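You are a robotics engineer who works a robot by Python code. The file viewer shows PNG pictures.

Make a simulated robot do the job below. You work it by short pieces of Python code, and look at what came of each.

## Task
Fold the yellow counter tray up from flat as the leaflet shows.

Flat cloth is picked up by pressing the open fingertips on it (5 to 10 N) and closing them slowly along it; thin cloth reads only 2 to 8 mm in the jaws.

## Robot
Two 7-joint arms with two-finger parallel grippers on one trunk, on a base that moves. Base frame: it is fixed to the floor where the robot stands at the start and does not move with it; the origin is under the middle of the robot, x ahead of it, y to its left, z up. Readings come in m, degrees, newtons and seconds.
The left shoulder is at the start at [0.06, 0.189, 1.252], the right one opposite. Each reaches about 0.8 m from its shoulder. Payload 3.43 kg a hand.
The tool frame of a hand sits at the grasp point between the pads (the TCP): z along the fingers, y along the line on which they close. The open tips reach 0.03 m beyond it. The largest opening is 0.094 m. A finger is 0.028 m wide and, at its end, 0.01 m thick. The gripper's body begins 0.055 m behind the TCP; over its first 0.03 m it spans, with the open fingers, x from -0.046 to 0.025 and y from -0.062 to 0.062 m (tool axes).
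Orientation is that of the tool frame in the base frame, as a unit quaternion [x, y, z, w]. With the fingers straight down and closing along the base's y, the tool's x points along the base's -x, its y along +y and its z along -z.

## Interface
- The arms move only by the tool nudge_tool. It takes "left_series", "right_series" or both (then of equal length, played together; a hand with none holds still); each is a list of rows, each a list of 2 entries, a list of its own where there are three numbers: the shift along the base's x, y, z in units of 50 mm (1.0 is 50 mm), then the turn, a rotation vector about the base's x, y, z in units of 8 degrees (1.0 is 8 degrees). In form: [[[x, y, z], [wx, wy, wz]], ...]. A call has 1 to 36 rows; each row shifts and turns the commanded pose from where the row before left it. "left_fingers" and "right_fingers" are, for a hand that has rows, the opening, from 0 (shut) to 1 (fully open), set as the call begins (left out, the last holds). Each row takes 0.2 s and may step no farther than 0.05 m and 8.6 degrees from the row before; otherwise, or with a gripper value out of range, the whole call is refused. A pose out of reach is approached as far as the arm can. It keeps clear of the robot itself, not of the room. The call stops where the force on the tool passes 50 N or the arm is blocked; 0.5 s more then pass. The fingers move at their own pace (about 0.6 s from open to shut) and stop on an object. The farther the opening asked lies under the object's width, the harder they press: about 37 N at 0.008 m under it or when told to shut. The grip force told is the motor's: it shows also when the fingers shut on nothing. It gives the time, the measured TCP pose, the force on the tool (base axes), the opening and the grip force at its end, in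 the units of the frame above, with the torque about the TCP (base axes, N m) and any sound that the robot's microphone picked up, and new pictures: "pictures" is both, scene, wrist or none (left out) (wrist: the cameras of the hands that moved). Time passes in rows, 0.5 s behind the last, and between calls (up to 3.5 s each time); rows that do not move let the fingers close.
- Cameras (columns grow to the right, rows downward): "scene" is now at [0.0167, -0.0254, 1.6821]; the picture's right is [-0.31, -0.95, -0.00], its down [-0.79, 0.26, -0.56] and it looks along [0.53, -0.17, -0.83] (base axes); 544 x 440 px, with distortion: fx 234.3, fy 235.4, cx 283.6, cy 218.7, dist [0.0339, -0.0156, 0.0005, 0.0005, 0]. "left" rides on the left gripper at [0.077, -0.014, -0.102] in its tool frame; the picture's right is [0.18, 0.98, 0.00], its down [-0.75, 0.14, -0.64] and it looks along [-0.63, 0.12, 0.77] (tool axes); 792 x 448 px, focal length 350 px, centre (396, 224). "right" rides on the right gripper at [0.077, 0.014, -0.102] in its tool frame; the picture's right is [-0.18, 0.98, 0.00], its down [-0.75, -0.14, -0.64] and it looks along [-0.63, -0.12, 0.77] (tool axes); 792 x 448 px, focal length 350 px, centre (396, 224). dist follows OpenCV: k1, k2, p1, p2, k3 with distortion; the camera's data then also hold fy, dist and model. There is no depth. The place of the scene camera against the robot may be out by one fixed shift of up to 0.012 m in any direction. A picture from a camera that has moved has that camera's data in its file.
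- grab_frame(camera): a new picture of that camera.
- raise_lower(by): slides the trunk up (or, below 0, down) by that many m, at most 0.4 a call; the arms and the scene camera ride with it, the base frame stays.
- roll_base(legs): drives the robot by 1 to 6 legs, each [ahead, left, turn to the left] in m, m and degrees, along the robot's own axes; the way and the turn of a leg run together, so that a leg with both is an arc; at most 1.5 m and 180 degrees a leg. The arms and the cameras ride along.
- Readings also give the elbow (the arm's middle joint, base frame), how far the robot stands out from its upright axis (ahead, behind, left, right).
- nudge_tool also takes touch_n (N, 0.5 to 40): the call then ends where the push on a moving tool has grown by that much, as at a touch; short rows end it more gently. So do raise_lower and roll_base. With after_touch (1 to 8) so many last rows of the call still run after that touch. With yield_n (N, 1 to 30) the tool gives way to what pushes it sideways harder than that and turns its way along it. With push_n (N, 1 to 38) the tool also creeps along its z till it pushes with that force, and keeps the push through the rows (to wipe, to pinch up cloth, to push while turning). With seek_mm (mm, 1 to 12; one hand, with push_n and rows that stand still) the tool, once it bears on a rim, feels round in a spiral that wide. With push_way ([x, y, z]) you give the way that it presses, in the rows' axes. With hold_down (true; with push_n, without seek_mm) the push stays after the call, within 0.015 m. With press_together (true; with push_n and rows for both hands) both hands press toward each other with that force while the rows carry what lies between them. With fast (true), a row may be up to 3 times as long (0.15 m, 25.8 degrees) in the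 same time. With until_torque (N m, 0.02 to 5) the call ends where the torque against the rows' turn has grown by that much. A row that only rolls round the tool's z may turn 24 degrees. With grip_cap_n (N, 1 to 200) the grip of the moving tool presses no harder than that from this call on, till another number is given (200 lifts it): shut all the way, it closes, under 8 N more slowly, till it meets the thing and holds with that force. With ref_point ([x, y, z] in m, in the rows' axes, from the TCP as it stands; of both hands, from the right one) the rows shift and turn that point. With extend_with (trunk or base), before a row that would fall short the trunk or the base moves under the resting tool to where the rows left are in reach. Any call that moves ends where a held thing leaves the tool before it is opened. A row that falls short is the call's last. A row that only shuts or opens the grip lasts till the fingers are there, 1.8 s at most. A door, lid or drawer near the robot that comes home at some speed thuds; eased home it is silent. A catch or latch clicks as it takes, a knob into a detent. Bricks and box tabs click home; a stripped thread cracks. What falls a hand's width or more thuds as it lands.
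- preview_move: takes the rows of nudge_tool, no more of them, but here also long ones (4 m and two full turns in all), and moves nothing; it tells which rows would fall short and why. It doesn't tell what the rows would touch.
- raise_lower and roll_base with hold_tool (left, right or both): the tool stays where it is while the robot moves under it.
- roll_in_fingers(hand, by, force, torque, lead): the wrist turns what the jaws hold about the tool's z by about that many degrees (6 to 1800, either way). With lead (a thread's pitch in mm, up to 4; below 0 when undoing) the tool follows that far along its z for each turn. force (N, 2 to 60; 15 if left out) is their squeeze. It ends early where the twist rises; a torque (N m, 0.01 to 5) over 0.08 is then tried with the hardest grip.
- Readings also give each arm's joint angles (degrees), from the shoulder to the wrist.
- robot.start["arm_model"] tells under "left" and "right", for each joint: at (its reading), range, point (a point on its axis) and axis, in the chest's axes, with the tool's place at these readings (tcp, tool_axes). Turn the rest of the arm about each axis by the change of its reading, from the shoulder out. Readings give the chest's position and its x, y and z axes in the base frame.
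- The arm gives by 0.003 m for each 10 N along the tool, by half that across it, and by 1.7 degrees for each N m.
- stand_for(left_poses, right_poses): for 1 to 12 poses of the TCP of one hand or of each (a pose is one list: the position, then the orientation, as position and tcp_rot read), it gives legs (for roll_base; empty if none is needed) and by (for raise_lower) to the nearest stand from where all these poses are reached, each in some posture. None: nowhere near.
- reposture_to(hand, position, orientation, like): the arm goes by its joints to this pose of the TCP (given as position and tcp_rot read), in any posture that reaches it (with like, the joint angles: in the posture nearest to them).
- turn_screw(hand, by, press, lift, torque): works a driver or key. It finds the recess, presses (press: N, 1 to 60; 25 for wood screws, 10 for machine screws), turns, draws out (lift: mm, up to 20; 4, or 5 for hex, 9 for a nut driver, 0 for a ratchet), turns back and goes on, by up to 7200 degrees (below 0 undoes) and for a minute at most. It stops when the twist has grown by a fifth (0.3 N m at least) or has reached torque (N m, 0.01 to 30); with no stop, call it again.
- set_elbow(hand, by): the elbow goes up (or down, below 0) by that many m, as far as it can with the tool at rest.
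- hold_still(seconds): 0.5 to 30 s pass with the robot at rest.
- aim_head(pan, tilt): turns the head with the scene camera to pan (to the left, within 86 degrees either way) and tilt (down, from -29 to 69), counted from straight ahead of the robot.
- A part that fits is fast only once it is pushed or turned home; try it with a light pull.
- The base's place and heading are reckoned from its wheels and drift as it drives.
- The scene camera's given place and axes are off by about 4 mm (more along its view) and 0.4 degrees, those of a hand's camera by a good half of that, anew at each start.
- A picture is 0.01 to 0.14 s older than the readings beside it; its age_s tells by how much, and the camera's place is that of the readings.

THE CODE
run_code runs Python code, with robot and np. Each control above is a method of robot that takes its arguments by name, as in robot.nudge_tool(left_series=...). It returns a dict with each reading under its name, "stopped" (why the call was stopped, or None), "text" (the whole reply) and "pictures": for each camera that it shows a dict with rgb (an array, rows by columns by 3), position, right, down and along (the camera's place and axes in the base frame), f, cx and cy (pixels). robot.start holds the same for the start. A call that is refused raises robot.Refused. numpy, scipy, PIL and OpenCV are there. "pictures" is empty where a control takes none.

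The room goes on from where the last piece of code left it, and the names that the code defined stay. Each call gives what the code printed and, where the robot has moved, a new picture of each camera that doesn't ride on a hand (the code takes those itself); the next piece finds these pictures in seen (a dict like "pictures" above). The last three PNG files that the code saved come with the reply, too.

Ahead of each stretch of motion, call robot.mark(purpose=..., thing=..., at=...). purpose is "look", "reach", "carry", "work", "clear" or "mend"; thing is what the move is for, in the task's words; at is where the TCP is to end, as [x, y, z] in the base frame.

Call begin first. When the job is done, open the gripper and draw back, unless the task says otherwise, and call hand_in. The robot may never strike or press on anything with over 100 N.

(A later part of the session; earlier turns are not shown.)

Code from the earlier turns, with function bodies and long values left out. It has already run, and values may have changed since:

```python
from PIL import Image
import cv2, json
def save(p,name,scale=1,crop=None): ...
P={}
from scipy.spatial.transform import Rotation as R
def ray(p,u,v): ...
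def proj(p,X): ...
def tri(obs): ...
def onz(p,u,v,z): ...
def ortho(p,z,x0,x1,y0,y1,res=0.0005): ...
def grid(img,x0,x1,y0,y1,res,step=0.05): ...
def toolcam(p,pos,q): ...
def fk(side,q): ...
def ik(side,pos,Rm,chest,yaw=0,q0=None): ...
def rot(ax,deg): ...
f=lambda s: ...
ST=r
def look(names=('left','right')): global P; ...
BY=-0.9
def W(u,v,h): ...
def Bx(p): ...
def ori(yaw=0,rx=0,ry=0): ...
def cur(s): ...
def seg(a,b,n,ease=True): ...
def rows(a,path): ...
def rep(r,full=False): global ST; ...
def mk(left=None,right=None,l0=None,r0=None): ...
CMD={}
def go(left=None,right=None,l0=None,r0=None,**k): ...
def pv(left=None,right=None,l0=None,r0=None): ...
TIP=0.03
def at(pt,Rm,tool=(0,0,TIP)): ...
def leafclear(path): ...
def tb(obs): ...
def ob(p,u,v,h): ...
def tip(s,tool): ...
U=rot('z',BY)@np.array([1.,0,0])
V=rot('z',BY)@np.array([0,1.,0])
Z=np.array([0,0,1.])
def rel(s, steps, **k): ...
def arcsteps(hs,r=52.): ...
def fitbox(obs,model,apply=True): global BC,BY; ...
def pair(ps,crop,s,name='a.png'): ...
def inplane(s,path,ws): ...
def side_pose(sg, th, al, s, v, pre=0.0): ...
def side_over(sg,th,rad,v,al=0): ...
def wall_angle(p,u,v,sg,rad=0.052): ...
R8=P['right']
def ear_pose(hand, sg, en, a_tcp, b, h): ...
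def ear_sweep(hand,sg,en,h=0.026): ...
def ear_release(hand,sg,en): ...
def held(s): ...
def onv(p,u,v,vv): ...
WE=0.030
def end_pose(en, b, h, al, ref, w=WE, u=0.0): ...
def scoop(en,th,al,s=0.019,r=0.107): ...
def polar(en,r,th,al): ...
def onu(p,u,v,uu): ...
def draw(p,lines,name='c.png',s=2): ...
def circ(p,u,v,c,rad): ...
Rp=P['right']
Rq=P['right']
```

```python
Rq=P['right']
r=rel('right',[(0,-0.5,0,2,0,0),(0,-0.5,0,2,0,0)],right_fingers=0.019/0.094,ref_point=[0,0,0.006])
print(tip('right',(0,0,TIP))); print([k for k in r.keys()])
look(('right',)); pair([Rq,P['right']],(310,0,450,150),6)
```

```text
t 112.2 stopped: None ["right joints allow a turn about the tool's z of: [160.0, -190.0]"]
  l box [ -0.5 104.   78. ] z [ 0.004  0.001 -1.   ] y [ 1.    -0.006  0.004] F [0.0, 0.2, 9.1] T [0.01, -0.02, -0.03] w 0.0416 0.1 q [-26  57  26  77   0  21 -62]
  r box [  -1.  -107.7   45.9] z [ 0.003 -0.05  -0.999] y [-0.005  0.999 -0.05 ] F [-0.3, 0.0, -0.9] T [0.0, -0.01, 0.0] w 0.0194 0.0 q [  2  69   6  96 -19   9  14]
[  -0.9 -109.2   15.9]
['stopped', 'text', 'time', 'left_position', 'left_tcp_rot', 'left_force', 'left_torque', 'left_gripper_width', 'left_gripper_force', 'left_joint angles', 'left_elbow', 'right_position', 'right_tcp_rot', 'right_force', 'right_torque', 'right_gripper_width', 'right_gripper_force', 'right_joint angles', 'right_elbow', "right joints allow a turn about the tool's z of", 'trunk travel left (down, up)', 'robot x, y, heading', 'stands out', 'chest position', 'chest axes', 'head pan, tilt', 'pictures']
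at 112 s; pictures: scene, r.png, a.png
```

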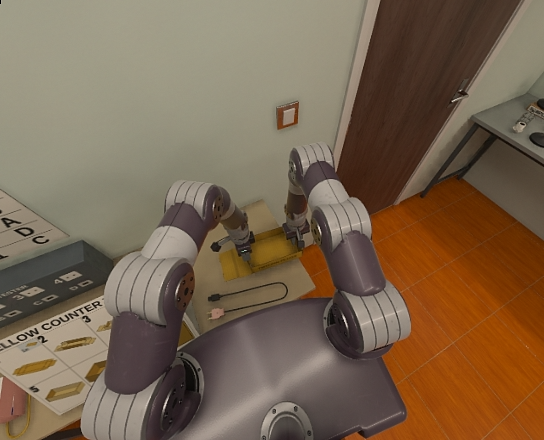

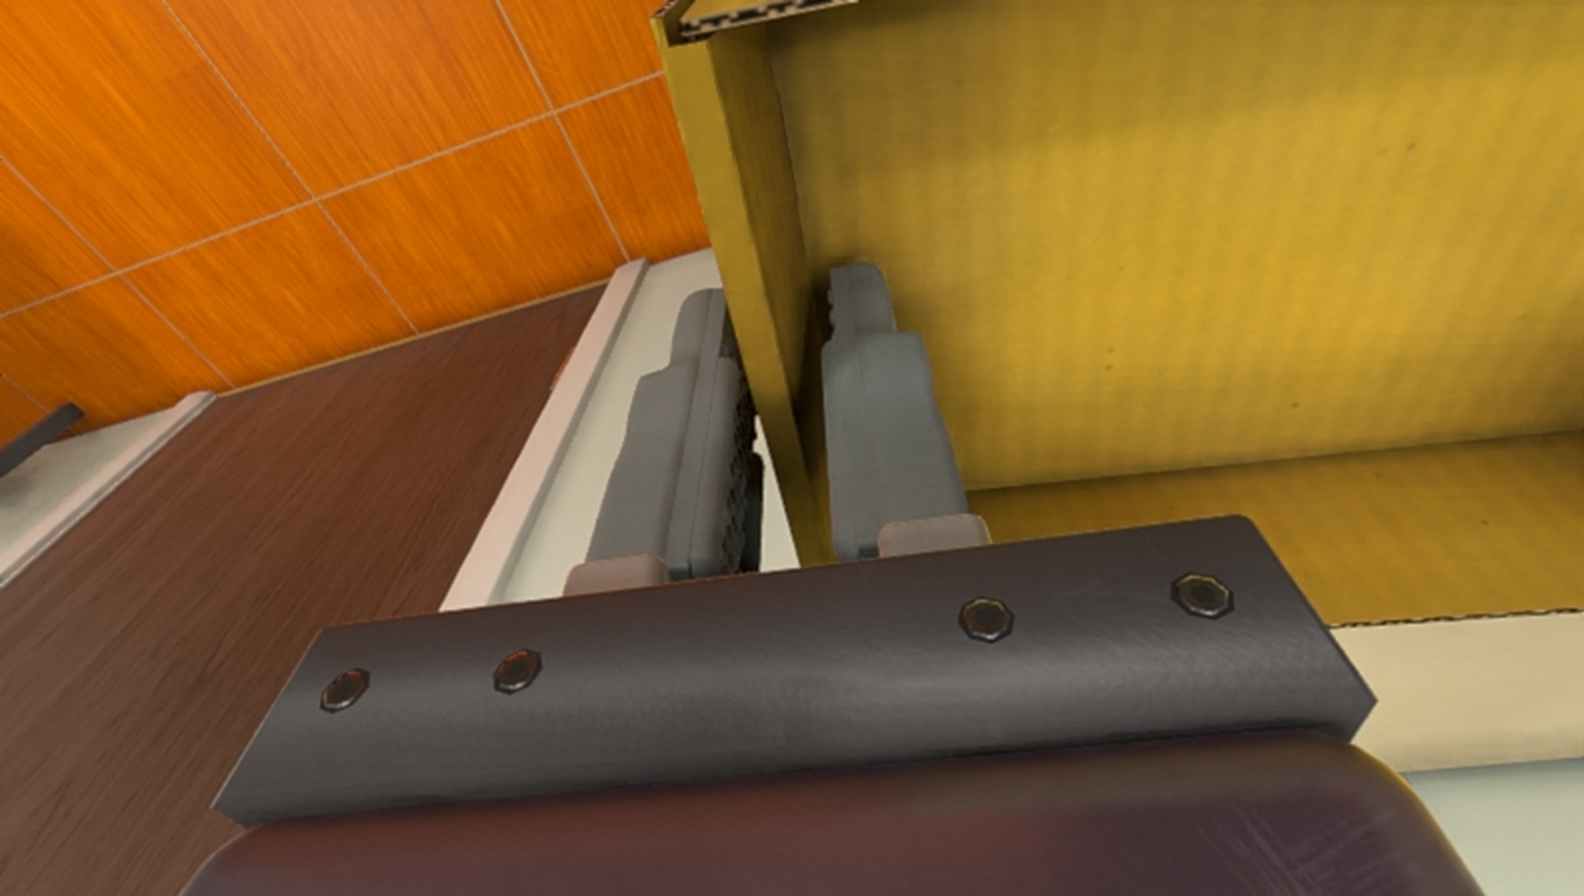

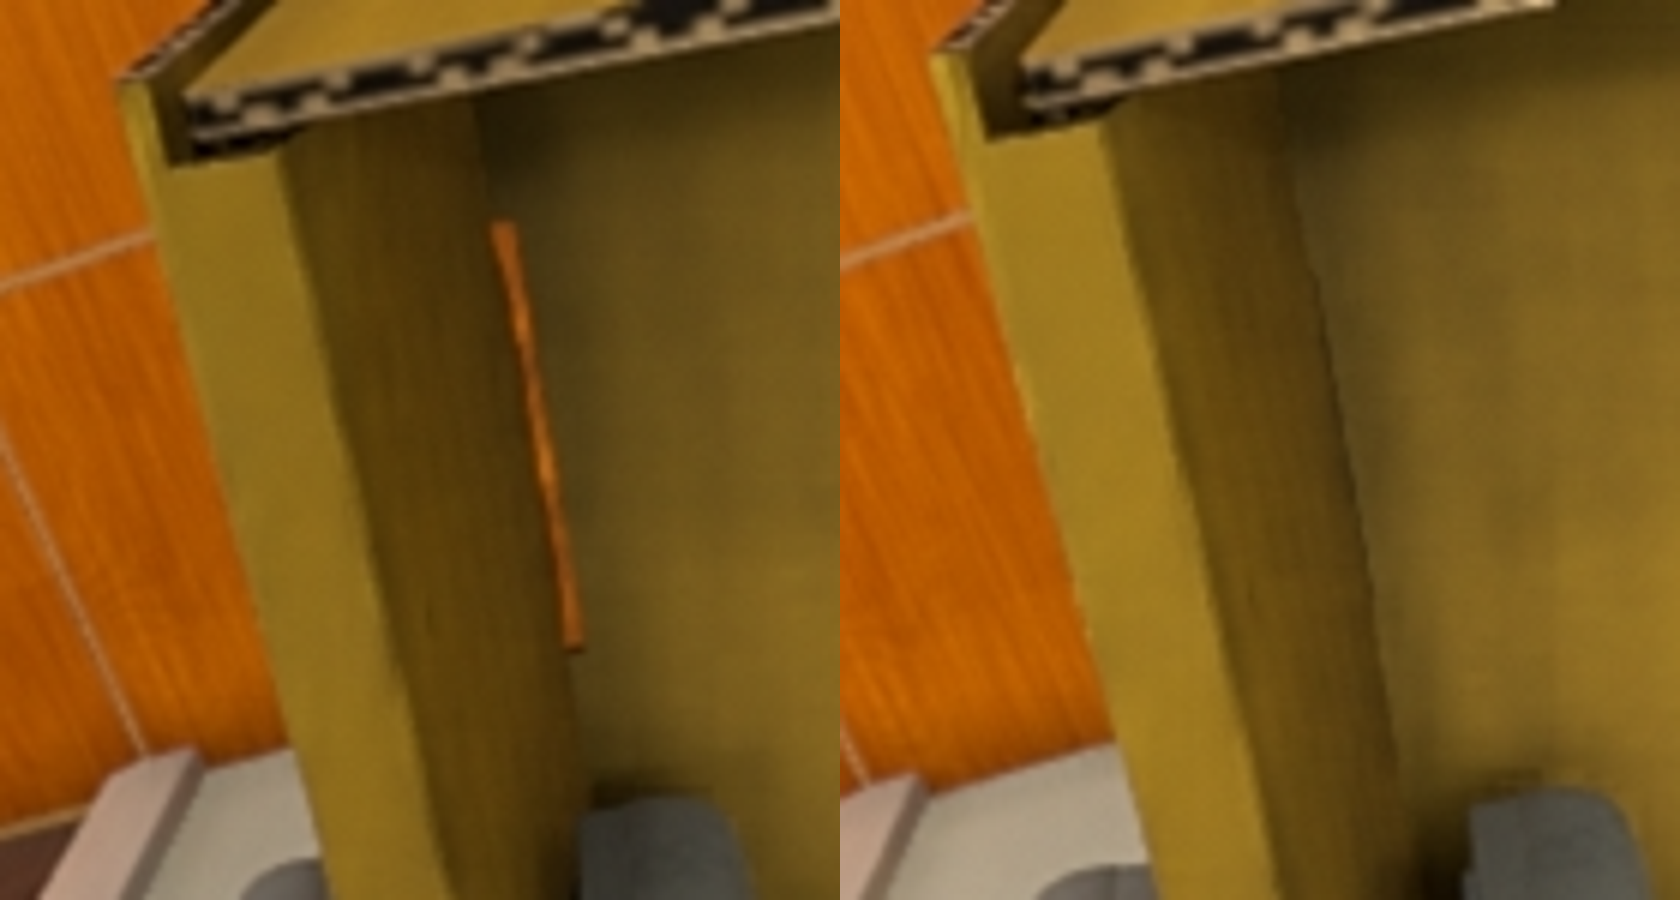

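```python
Rp=P['right']
print('prev: slot edge',ob(Rq,792,75,0),ob(Rq,814,216,0),'foot',ob(Rq,790,100,0),ob(Rq,805,190,0),'wall end',ob(Rq,682,42,0.052),'specks',ob(Rq,1129,365,0),ob(Rq,1322,428,0),'spine',ob(Rq,660,28,0.053),ob(Rq,712,50,0.054))
print('now: foot',ob(Rp,783,110,0),ob(Rp,799,200,0),'wall end',ob(Rp,681,30,0.052),'specks',ob(Rp,1110,351,0),ob(Rp,1295,406,0),'spine',ob(Rp,651,18,0.053),ob(Rp,706,40,0.054))
def avgpic(c,n=8):
    ps=[robot.grab_frame(camera=c)['pictures'][c] for _ in range(n)]
    p=dict(ps[-1]); p['avg']=np.mean([q['rgb'].astype(float) for q in ps],0); p['rgb']=p['avg'].round().astype('u1'); return p
Ra=avgpic('right')
def enh(p,crop,s,name,gain=2.0):
    a=p.get('avg',p['rgb'].astype(float))[crop[1]:crop[3],crop[0]:crop[2]]
    a=cv2.resize(a,None,fx=s,fy=s,interpolation=cv2.INTER_CUBIC)*gain
    Image.fromarray(a.clip(0,255).astype('u1')).save(name)
enh(Ra,(315,0,435,135),10,'a.png')
```

```text
prev: slot edge [ -47.4 -105.9    0. ] [ -19.9 -106.1    0. ] foot [ -43.2 -107.1    0. ] [ -25.7 -107.1    0. ] wall end [ -63.8 -110.3   52. ] specks [ 25.2 -38.2   0. ] [48.3  8.   0. ] spine [ -65.7 -112.2   53. ] [ -62.7 -106.5   54. ]
now: foot [ -39.2 -104.3    0. ] [ -21.2 -104.3    0. ] wall end [ -63.  -109.1   52. ] specks [ 27.  -36.6   0. ] [50.6 10.2  0. ] spine [ -64.9 -112.    53. ] [ -61.8 -106.    54. ]
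at 112 s; pictures: a.png
```

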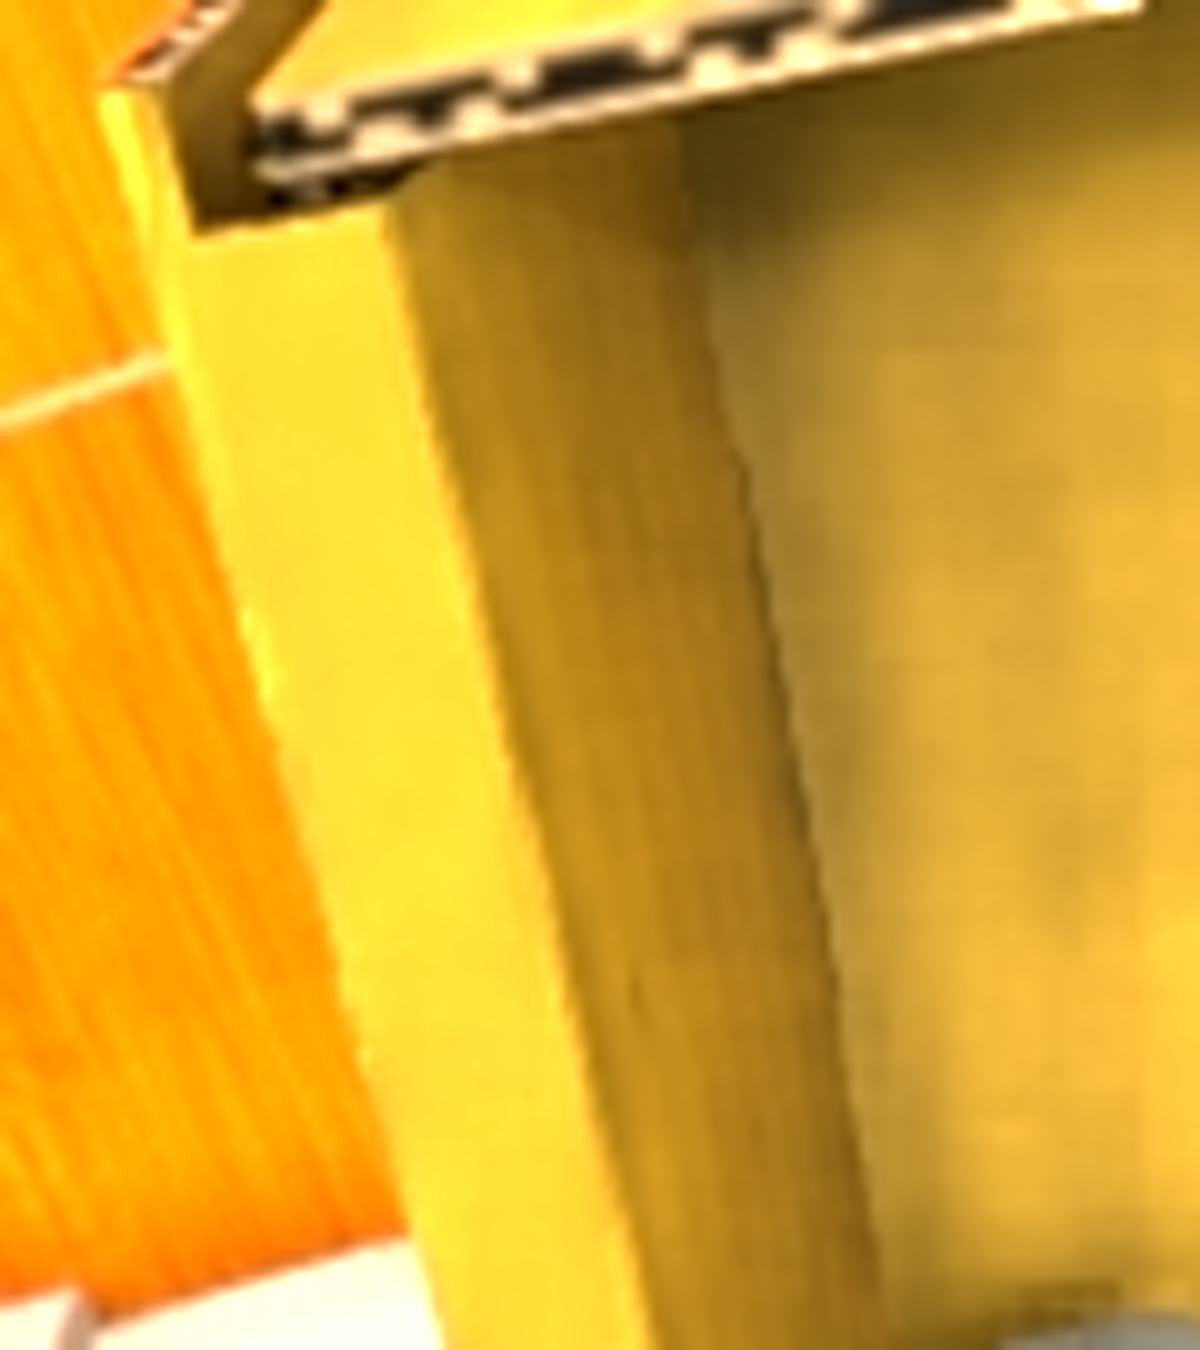

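```python
w=0.0194
def top_pose(en,vv,h,al=-3,w=0.0194,u=0): return at((u,vv,h),ori(0,rx=-en*al),(0,en*w/2,TIP))
rp=[top_pose(-1,-0.1185,0.030),top_pose(-1,-0.1185,0.048),top_pose(-1,-0.117,0.061),top_pose(-1,-0.108,0.062),top_pose(-1,-0.1035,0.059)]
robot.mark(purpose="reach",thing="top of the right inner wall",at=rp[-1][0].tolist())
go(right=rp)
look(('right',)); Rq=P['right']; save(Rq,'b.png',2)
print(tip('right',(0,-w/2,TIP)))
```

```text
t 113.5 stopped: None ["right joints allow a turn about the tool's z of: [160.0, -180.0]"]
  l box [ -0.5 104.1  78. ] z [ 0.004  0.001 -1.   ] y [ 1.    -0.006  0.004] F [0.6, -0.3, 9.8] T [0.0, 0.01, -0.01] w 0.0416 0.0 q [-26  57  26  77   0  21 -62]
  r box [  1.  -92.3  88.2] z [-0.001 -0.054 -0.999] y [-0.002  0.999 -0.054] F [-0.4, 0.2, -0.1] T [-0.02, 0.05, 0.0] w 0.0194 0.0 q [ -1  62   6 101 -15  12  14]
[   1.  -103.6   58.8]
at 114 s; pictures: scene, r.png, b.png
```

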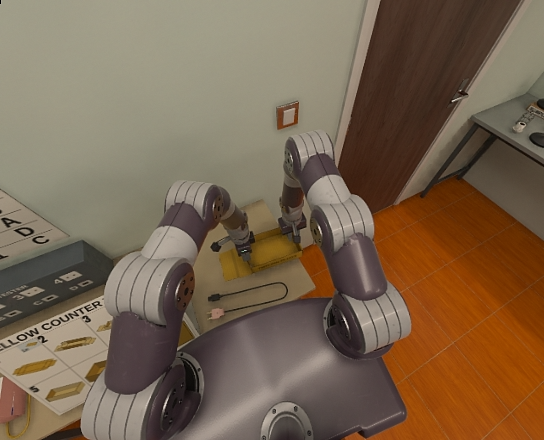

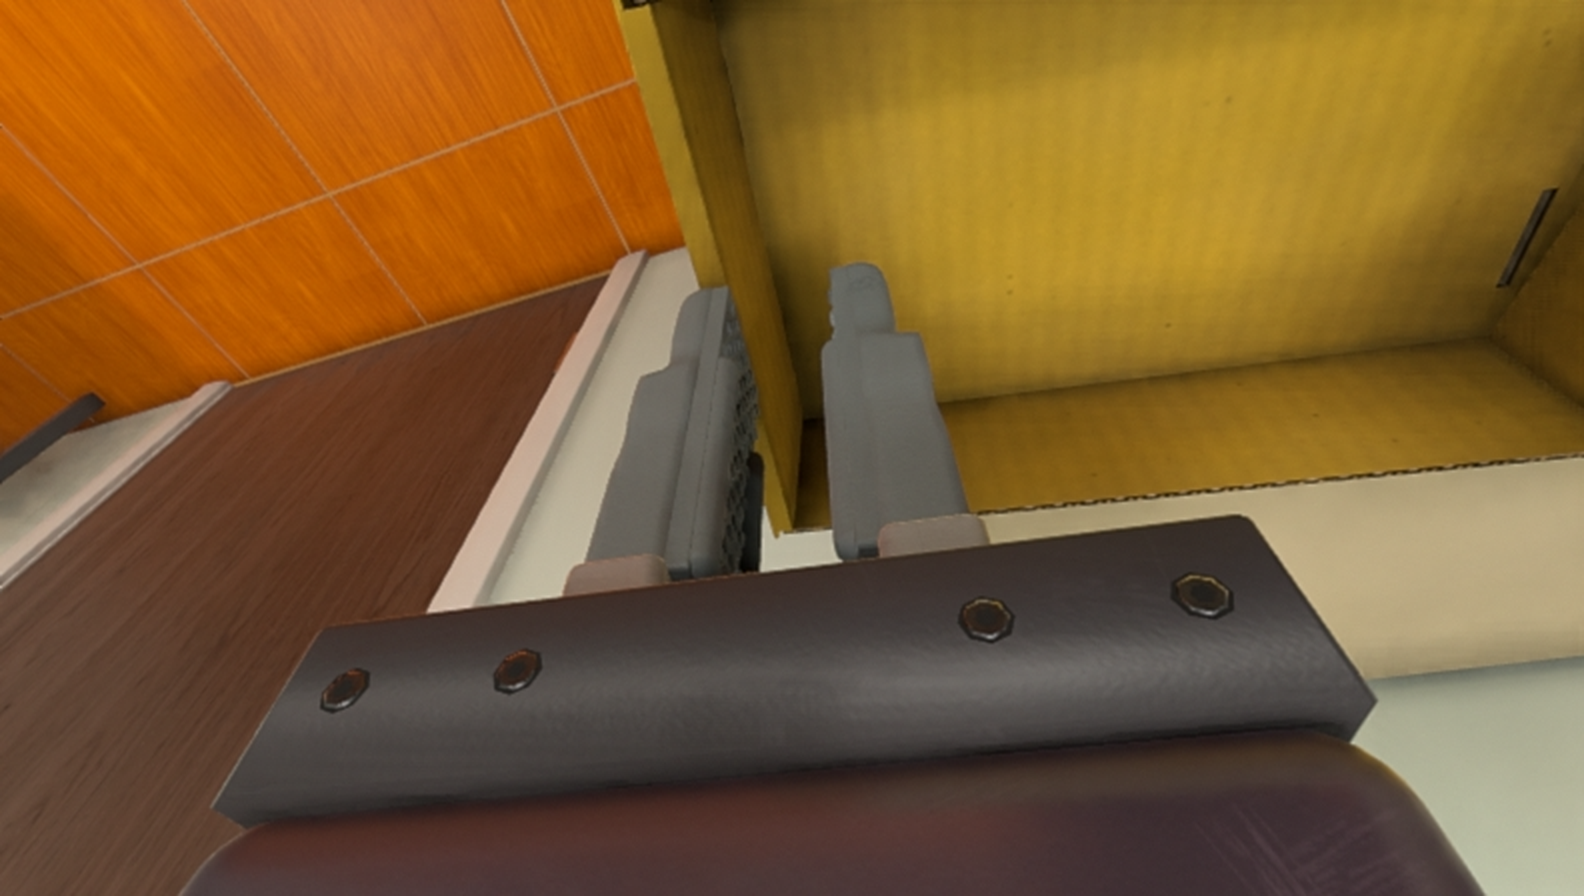

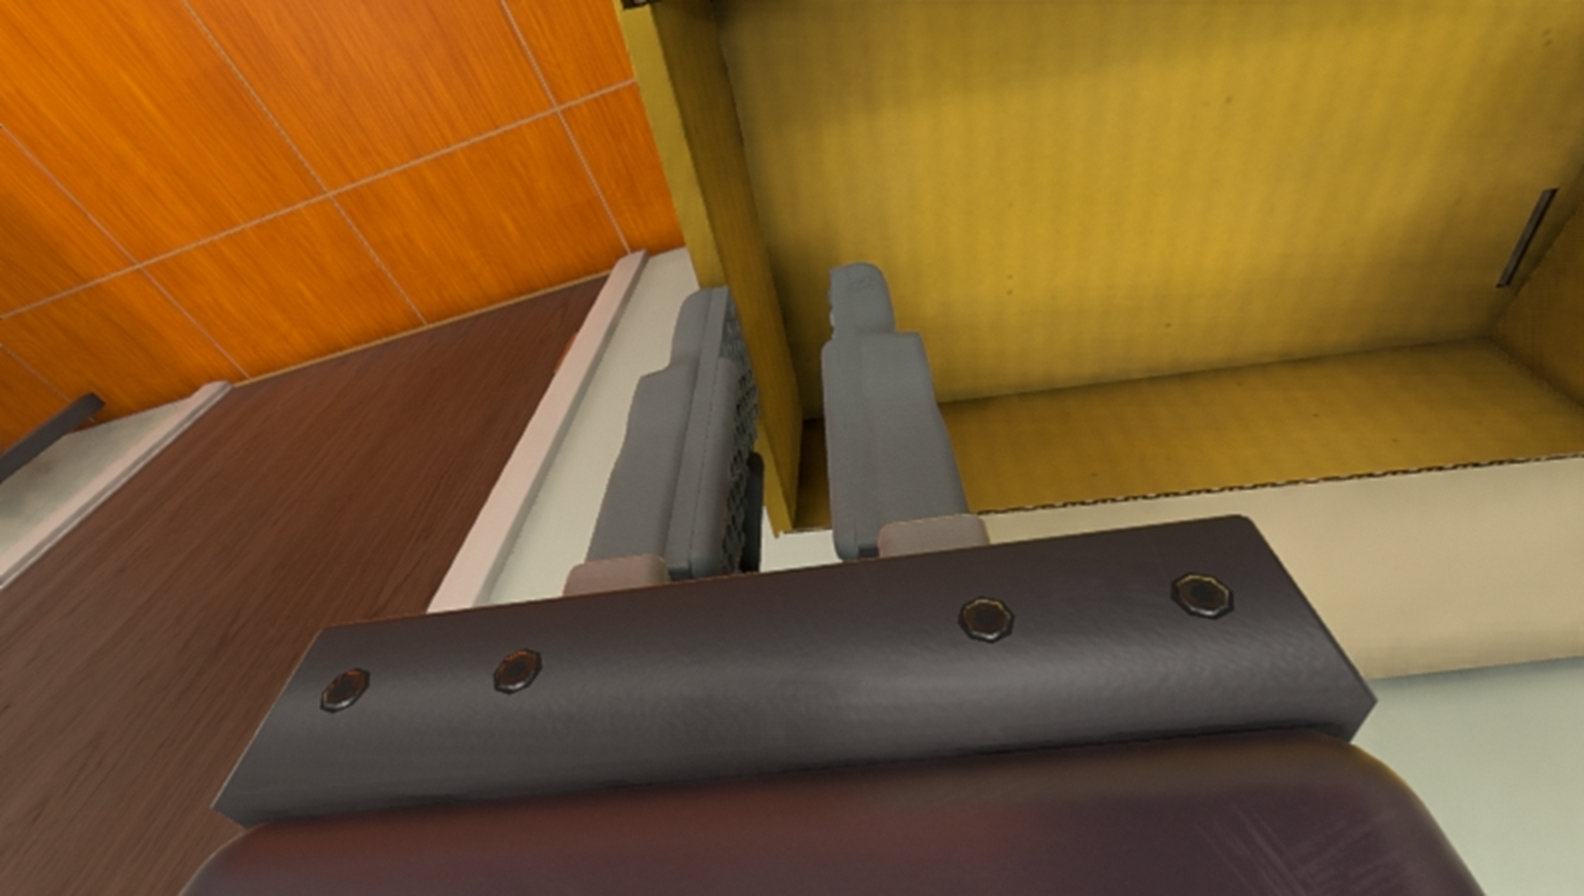

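```python
robot.mark(purpose="work",thing="press the right inner wall's top down",at=top_pose(-1,-0.1035,0.052)[0].tolist())
r=rel('right',[(0,0,0)]*7,push_n=14,push_way=[0,0,-1])
print(tip('right',(0,-w/2,TIP)))
look(('right',)); pair([Rq,P['right']],(300,0,440,150),6)
```

```text
t 115.2 stopped: None ["right joints allow a turn about the tool's z of: [160.0, -190.0]", 'heard: click, click']
  l box [ -0.6 104.1  78.1] z [ 0.003 -0.    -1.   ] y [ 1.    -0.003  0.003] F [0.9, -0.3, 8.7] T [-0.01, 0.01, 0.0] w 0.0412 0.0 q [-26  57  26  76   0  21 -62]
  r box [ -0.8 -91.6  81.8] z [-0.001 -0.058 -0.998] y [-0.002  0.998 -0.058] F [-3.8, 0.0, 16.2] T [-0.26, 0.08, 0.02] w 0.0191 0.1 q [ -1  63   6  99 -17  12  15]
[  -0.8 -103.1   52.4]
at 115 s; pictures: scene, r.png, a.png
```

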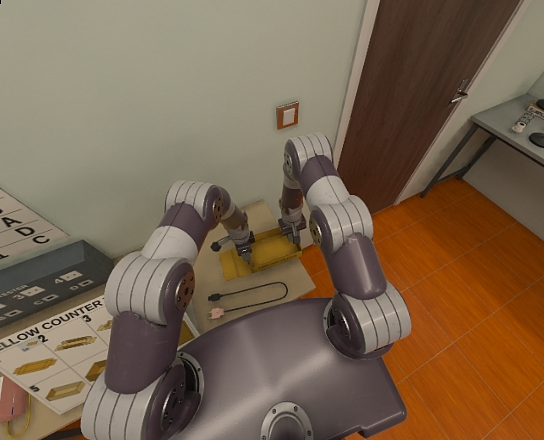

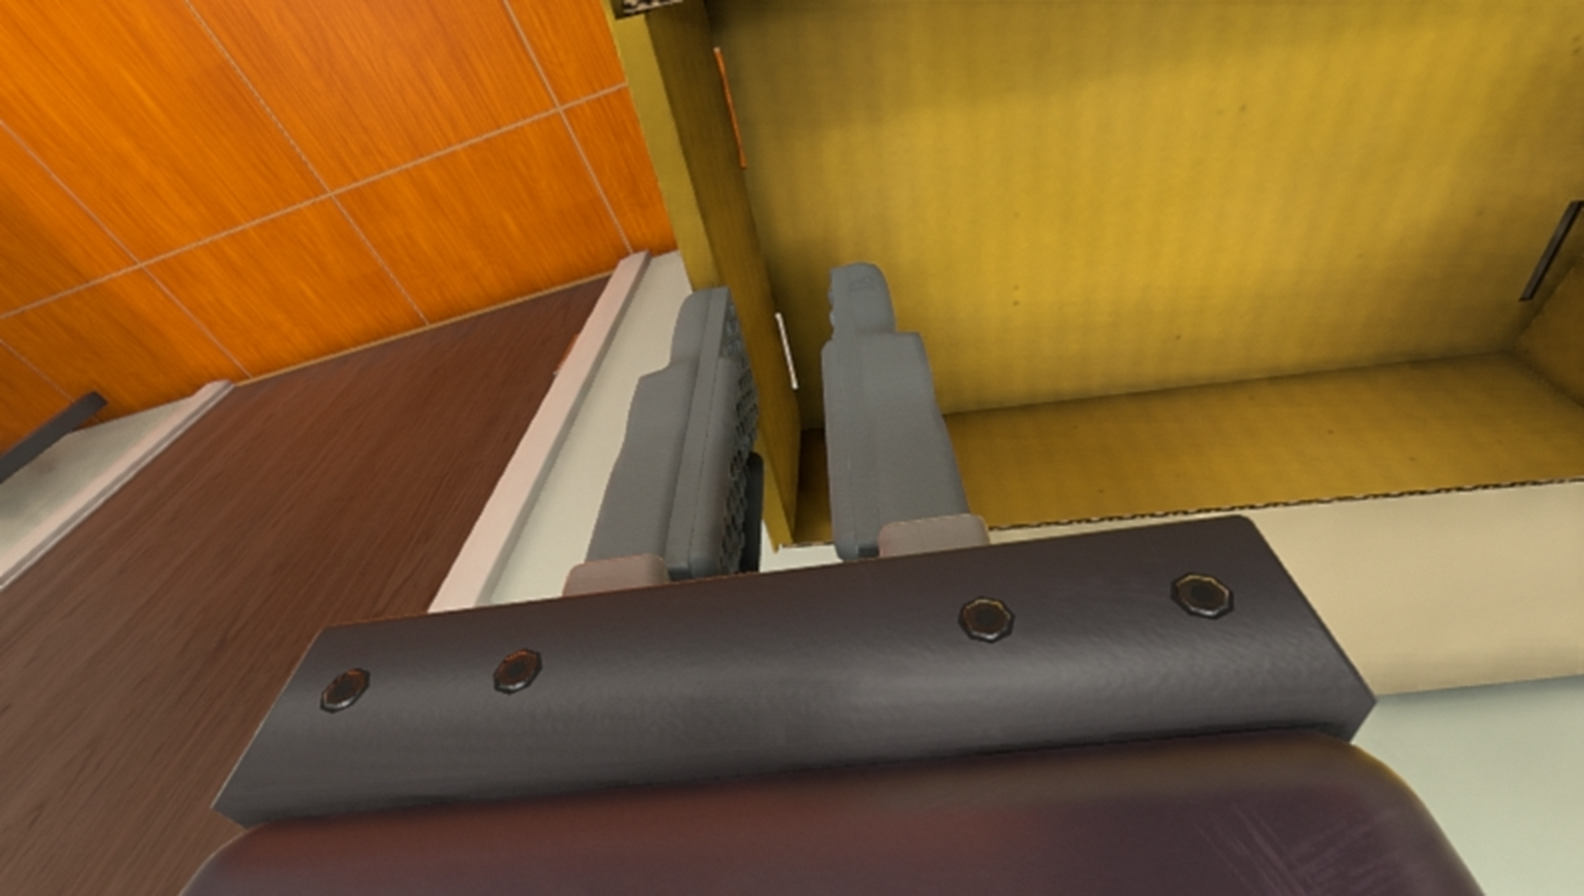

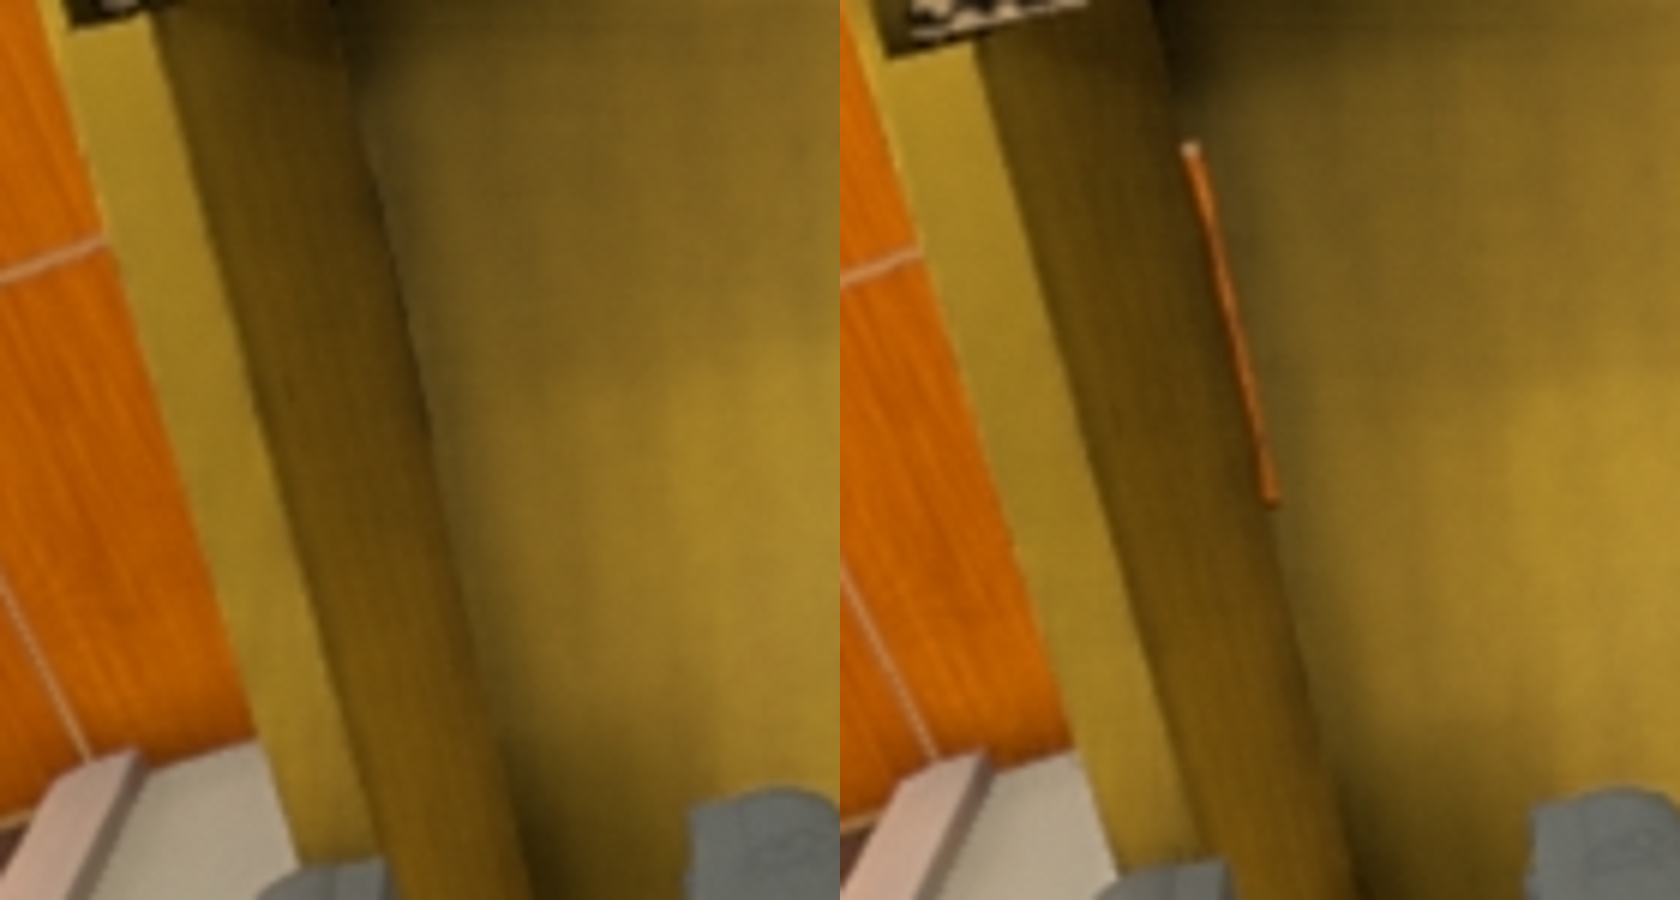

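```python
Rp=P['right']
print('spine',ob(Rp,614,30,0.053),ob(Rp,650,20,0.053),ob(Rp,685,270,0.053),ob(Rp,717,272,0.053),ob(Rp,776,552,0.053),ob(Rp,794,540,0.053))
print('slots',ob(Rp,720,48,0),ob(Rp,747,166,0),ob(Rp,781,313,0),ob(Rp,798,388,0),ob(Rp,1552,250,0))
r0=held('right'); vv=-0.1088
rp=[at((0,-0.0945,0.057),ori(0,rx=-2)),at((0,-0.103,0.060),ori(0,rx=-1)),at((0,vv,0.056),ori(0)),at((0,vv,0.042),ori(0)),at((0,vv,0.030),ori(0))]
robot.mark(purpose="reach",thing="finished right end wall",at=rp[-1][0].tolist())
go(right=rp,r0=r0,right_fingers=0.024/0.094,grip_cap_n=200)
print(tip('right',(0,0,TIP)))
look(('right',))
```

```text
spine [ -61.4 -112.3   53. ] [ -61.7 -106.    53. ] [ -18.4 -112.7   53. ] [ -17.  -106.3   53. ] [  68.4 -111.3   53. ] [  64.1 -105.4   53. ]
slots [ -47.4 -105.3    0. ] [ -20.1 -105.1    0. ] [  23.1 -104.7    0. ] [  50.6 -104.6    0. ] [35.3 97.8  0. ]
t 116.7 stopped: None ["right joints allow a turn about the tool's z of: [180.0, -170.0]"]
  l box [ -0.5 104.1  77.9] z [ 0.003  0.003 -1.   ] y [ 1.    -0.003  0.003] F [-0.1, 1.5, 8.8] T [0.05, -0.05, 0.03] w 0.0412 0.1 q [-26  57  26  77  -1  20 -62]
  r box [   0.6 -109.1   60. ] z [-0.004  0.002 -1.   ] y [-0.003  1.     0.002] F [0.4, -0.5, 0.7] T [-0.02, -0.06, 0.01] w 0.0245 0.1 q [ 3 68  5 97  1 10 -7]
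[   0.5 -109.    30. ]
at 117 s; pictures: scene, r.png
```

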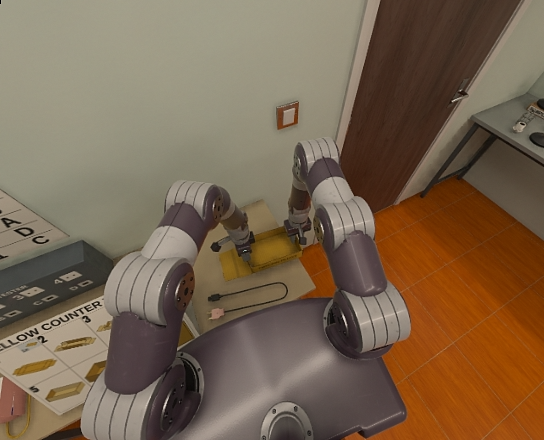

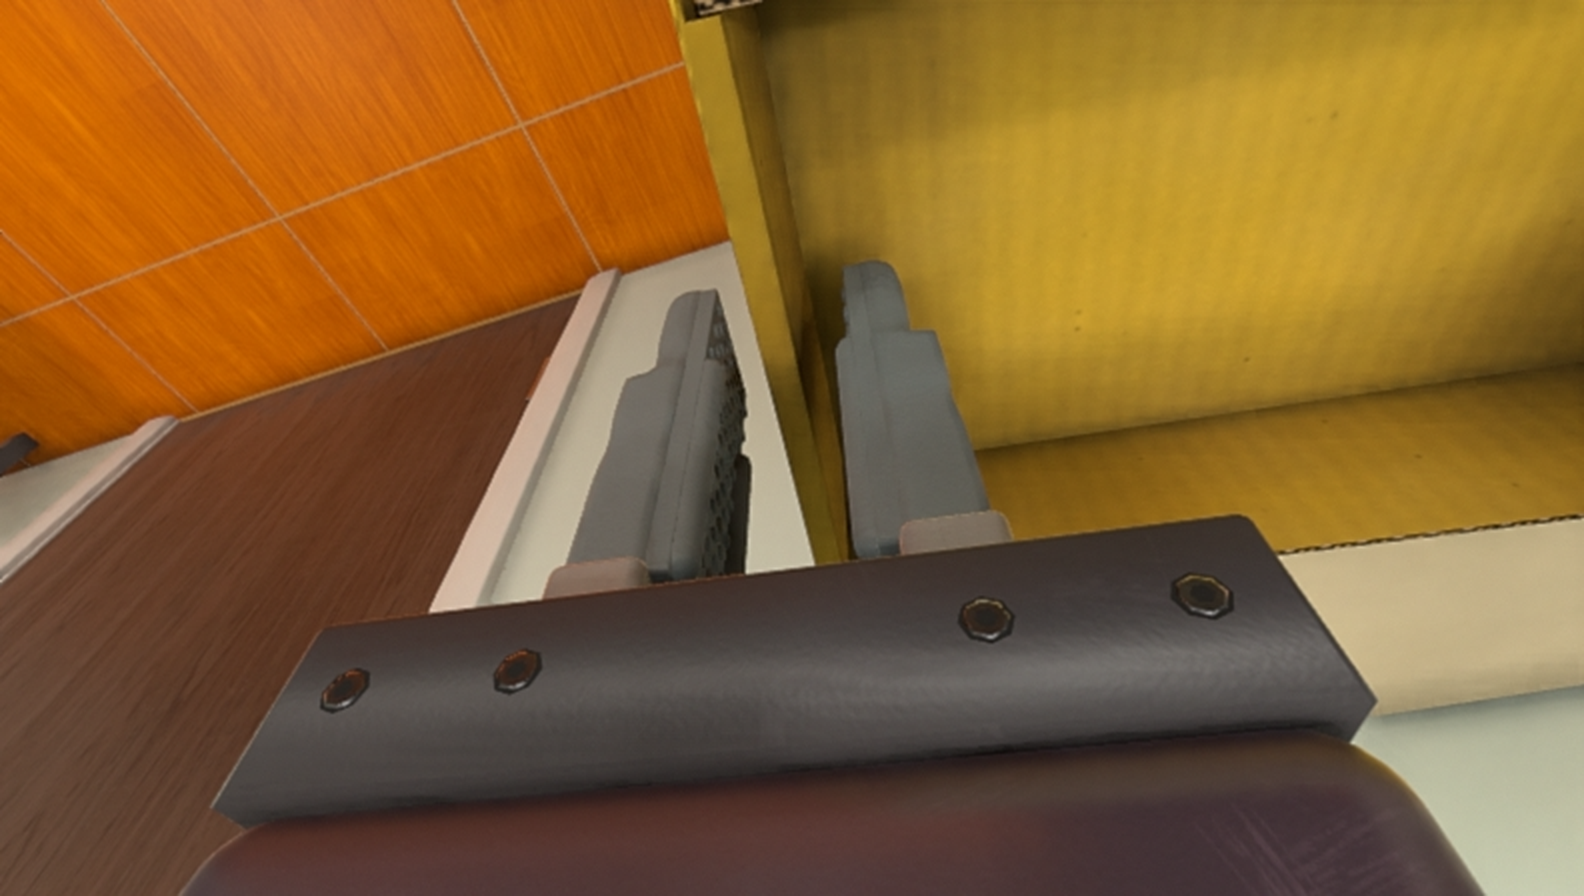

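```python
robot.mark(purpose="work",thing="grip the finished right end wall",at=CMD['right'][0].tolist())
go(right=[CMD['right']],r0=CMD['right'],right_fingers=0.0,grip_cap_n=20)
BC=W(0.0005,-0.004,0); BY+=0.2
BC1=BC.copy(); BC2=np.array([0.622,-0.250,0.801])
l0=held('left'); l1=at((0,0.112,0.068),ori(-84))
BC=BC2.copy()
wait=end_pose(1,-0.124,0.036,30,'lead')
mid=seg(l1,wait,14,False)
lp=seg(l0,l1,2,False)+[(p+Z*0.02*np.sin(np.pi*(i+1)/14),Rm) for i,(p,Rm) in enumerate(mid)]
rg=CMD['right']; rfin=(rg[0]+BC2-BC1,rg[1]); 
rup=(rfin[0]+Z*0.025,R.from_rotvec(U*np.radians(8)).as_matrix()@rfin[1])
rp=[rg]*8+[(rg[0]+Z*0.006,R.from_rotvec(U*np.radians(2)).as_matrix()@rg[1])]
rp+=seg(rp[-1],rup,7)
for (pl,Rl),(pr,Rr_) in zip(lp,rp):
    edge=pr+Rr_@rg[1].T@(BC1+V*0.214-rg[0])
    print((Bx(pl+Rl@np.array([0,-0.025,TIP]))*1000).round(0),(Bx(pl+Rl@np.array([0,0.025,TIP]))*1000).round(0),'edge',(Bx(edge)*1000).round(0))
leafclear(lp[1::2]+[scoop(1,35,30),polar(1,0.081,78,29)])
pv(lp,rp,l0=l0,r0=rg)
BC=BC1.copy()
```

```text
t 117.9 stopped: None ["right joints allow a turn about the tool's z of: [180.0, -170.0]"]
  l box [ -0.5 104.1  77.9] z [ 0.003  0.003 -1.   ] y [ 1.    -0.003  0.003] F [0.1, 0.9, 9.0] T [0.01, -0.04, -0.02] w 0.0412 0.2 q [-26  57  26  77  -1  20 -62]
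  r box [   0.6 -109.3   59.1] z [-0.006  0.004 -1.   ] y [-0.005  1.     0.004] F [1.5, -1.2, 1.9] T [0.0, 0.0, 0.05] w 0.0058 18.0 q [ 4 68  5 97  2 10 -7]
[-76.  24.  56.] [-26.  27.  57.] edge [-39. 129.   0.]
[-76.  25.  68.] [-26.  30.  68.] edge [-39. 129.   0.]
[-72.  38.  70.] [-23.  49.  68.] edge [-39. 129.   0.]
[-69.  52.  71.] [-21.  67.  68.] edge [-39. 129.   0.]
[-65.  66.  73.] [-19.  86.  68.] edge [-39. 129.   0.]
[-60.  80.  74.] [-17. 104.  67.] edge [-39. 129.   0.]
[-56.  93.  74.] [-15. 122.  65.] edge [-39. 129.   0.]
[-50. 108.  73.] [-13. 139.  62.] edge [-39. 129.   0.]
[-45. 122.  71.] [-12. 157.  58.] edge [-39. 131.  17.]
[-39. 136.  69.] [-10. 174.  54.] edge [-34. 140.  22.]
[-33. 151.  65.] [ -8. 191.  48.] edge [-27. 153.  30.]
[-27. 166.  61.] [ -7. 208.  42.] edge [-18. 168.  39.]
[-20. 182.  55.] [ -5. 225.  35.] edge [ -9. 183.  48.]
[-14. 197.  49.] [ -4. 241.  27.] edge [ -1. 198.  57.]
[ -7. 214.  43.] [ -2. 257.  19.] edge [  7. 210.  65.]
[ -0. 230.  36.] [  0. 273.  11.] edge [ 12. 219.  70.]
leaflet clearance [(0.19, 0.0), (0.162, 0.0), (0.139, 0.0), (0.124, 0.0), (0.116, 0.0), (0.118, 0.0), (0.128, 0.0), (0.128, 0.0), (0.13, 0.0), (0.129, 0.0)]
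every row is in reach
at 118 s; pictures: scene
```

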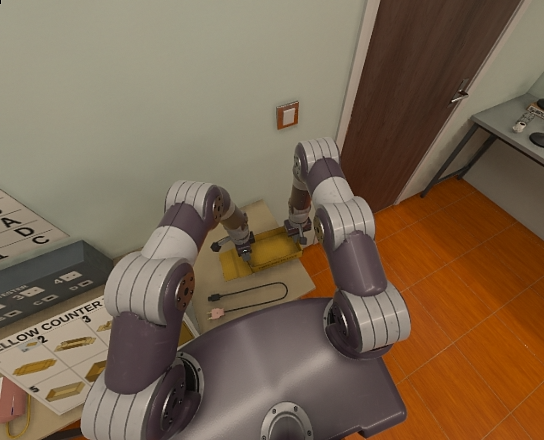

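```python
l0=held('left'); l1=at((0,0.110,0.066),ori(-86))
BC=BC2.copy()
wait=end_pose(1,-0.084,0.034,30,'lead')
mid=seg(l1,wait,12,False)
lp=seg(l0,l1,2,False)+[(p+Z*0.012*np.sin(np.pi*(i+1)/12),Rm) for i,(p,Rm) in enumerate(mid)]
lp[0]=(l0[0]+Z*0.011,l0[1])
leafclear(lp[3::2])
robot.mark(purpose="reach",thing="left end wall",at=wait[0].tolist())
go(left=lp,l0=l0,left_fingers=WE/0.094,grip_cap_n=200)
rup=(rfin[0]+Z*0.020-V*0.045,R.from_rotvec(U*np.radians(8)).as_matrix()@rfin[1])
rp=[(rg[0]+Z*0.006,R.from_rotvec(U*np.radians(2)).as_matrix()@rg[1])]
rp+=seg(rp[-1],rup,5)
robot.mark(purpose="carry",thing="tray, back onto the table with its flap over the left finger",at=rup[0].tolist())
go(right=rp,r0=rg)
print(tip('left',(0,-0.025,TIP)))
look()
```

```text
leaflet clearance [(0.166, 0.0), (0.145, 0.0), (0.131, 0.0), (0.124, 0.0), (0.126, 0.0), (0.127, 0.0)]
t 122.1 stopped: None ["left joints allow a turn about the tool's z of: [120.0, -230.0]"]
  l box [  0.2 226.5  45.6] z [-0.002 -0.506 -0.863] y [ 0.     0.863 -0.506] F [0.9, 0.1, -0.5] T [0.01, 0.0, 0.02] w 0.0298 0.1 q [ 16  69  25  65  49  41 -57]
  r box [ -49.9 -189.6   59.5] z [-0.006  0.004 -1.   ] y [0.    1.    0.004] F [-0.4, -0.1, 0.8] T [-0.03, 0.0, 0.0] w 0.0058 17.8 q [ 3 68  5 97  2 10 -7]
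t 124.2 stopped: None ["right joints allow a turn about the tool's z of: [190.0, -150.0]"]
  l box [  0.1 226.7  45.4] z [-0.002 -0.504 -0.864] y [-0.002  0.864 -0.504] F [-0.3, -0.6, -0.1] T [-0.02, 0.0, -0.05] w 0.0298 0.1 q [ 16  69  25  65  49  41 -57]
  r box [  -2.  -150.5   80. ] z [ 0.005  0.144 -0.99 ] y [-0.002  0.99   0.144] F [-0.6, 0.7, -0.1] T [-0.02, 0.01, 0.0] w 0.0058 18.2 q [  1  69   3  88  23  22 -25]
[  0.1 189.9  32.1]
at 124 s; pictures: scene, l.png, r.png
```

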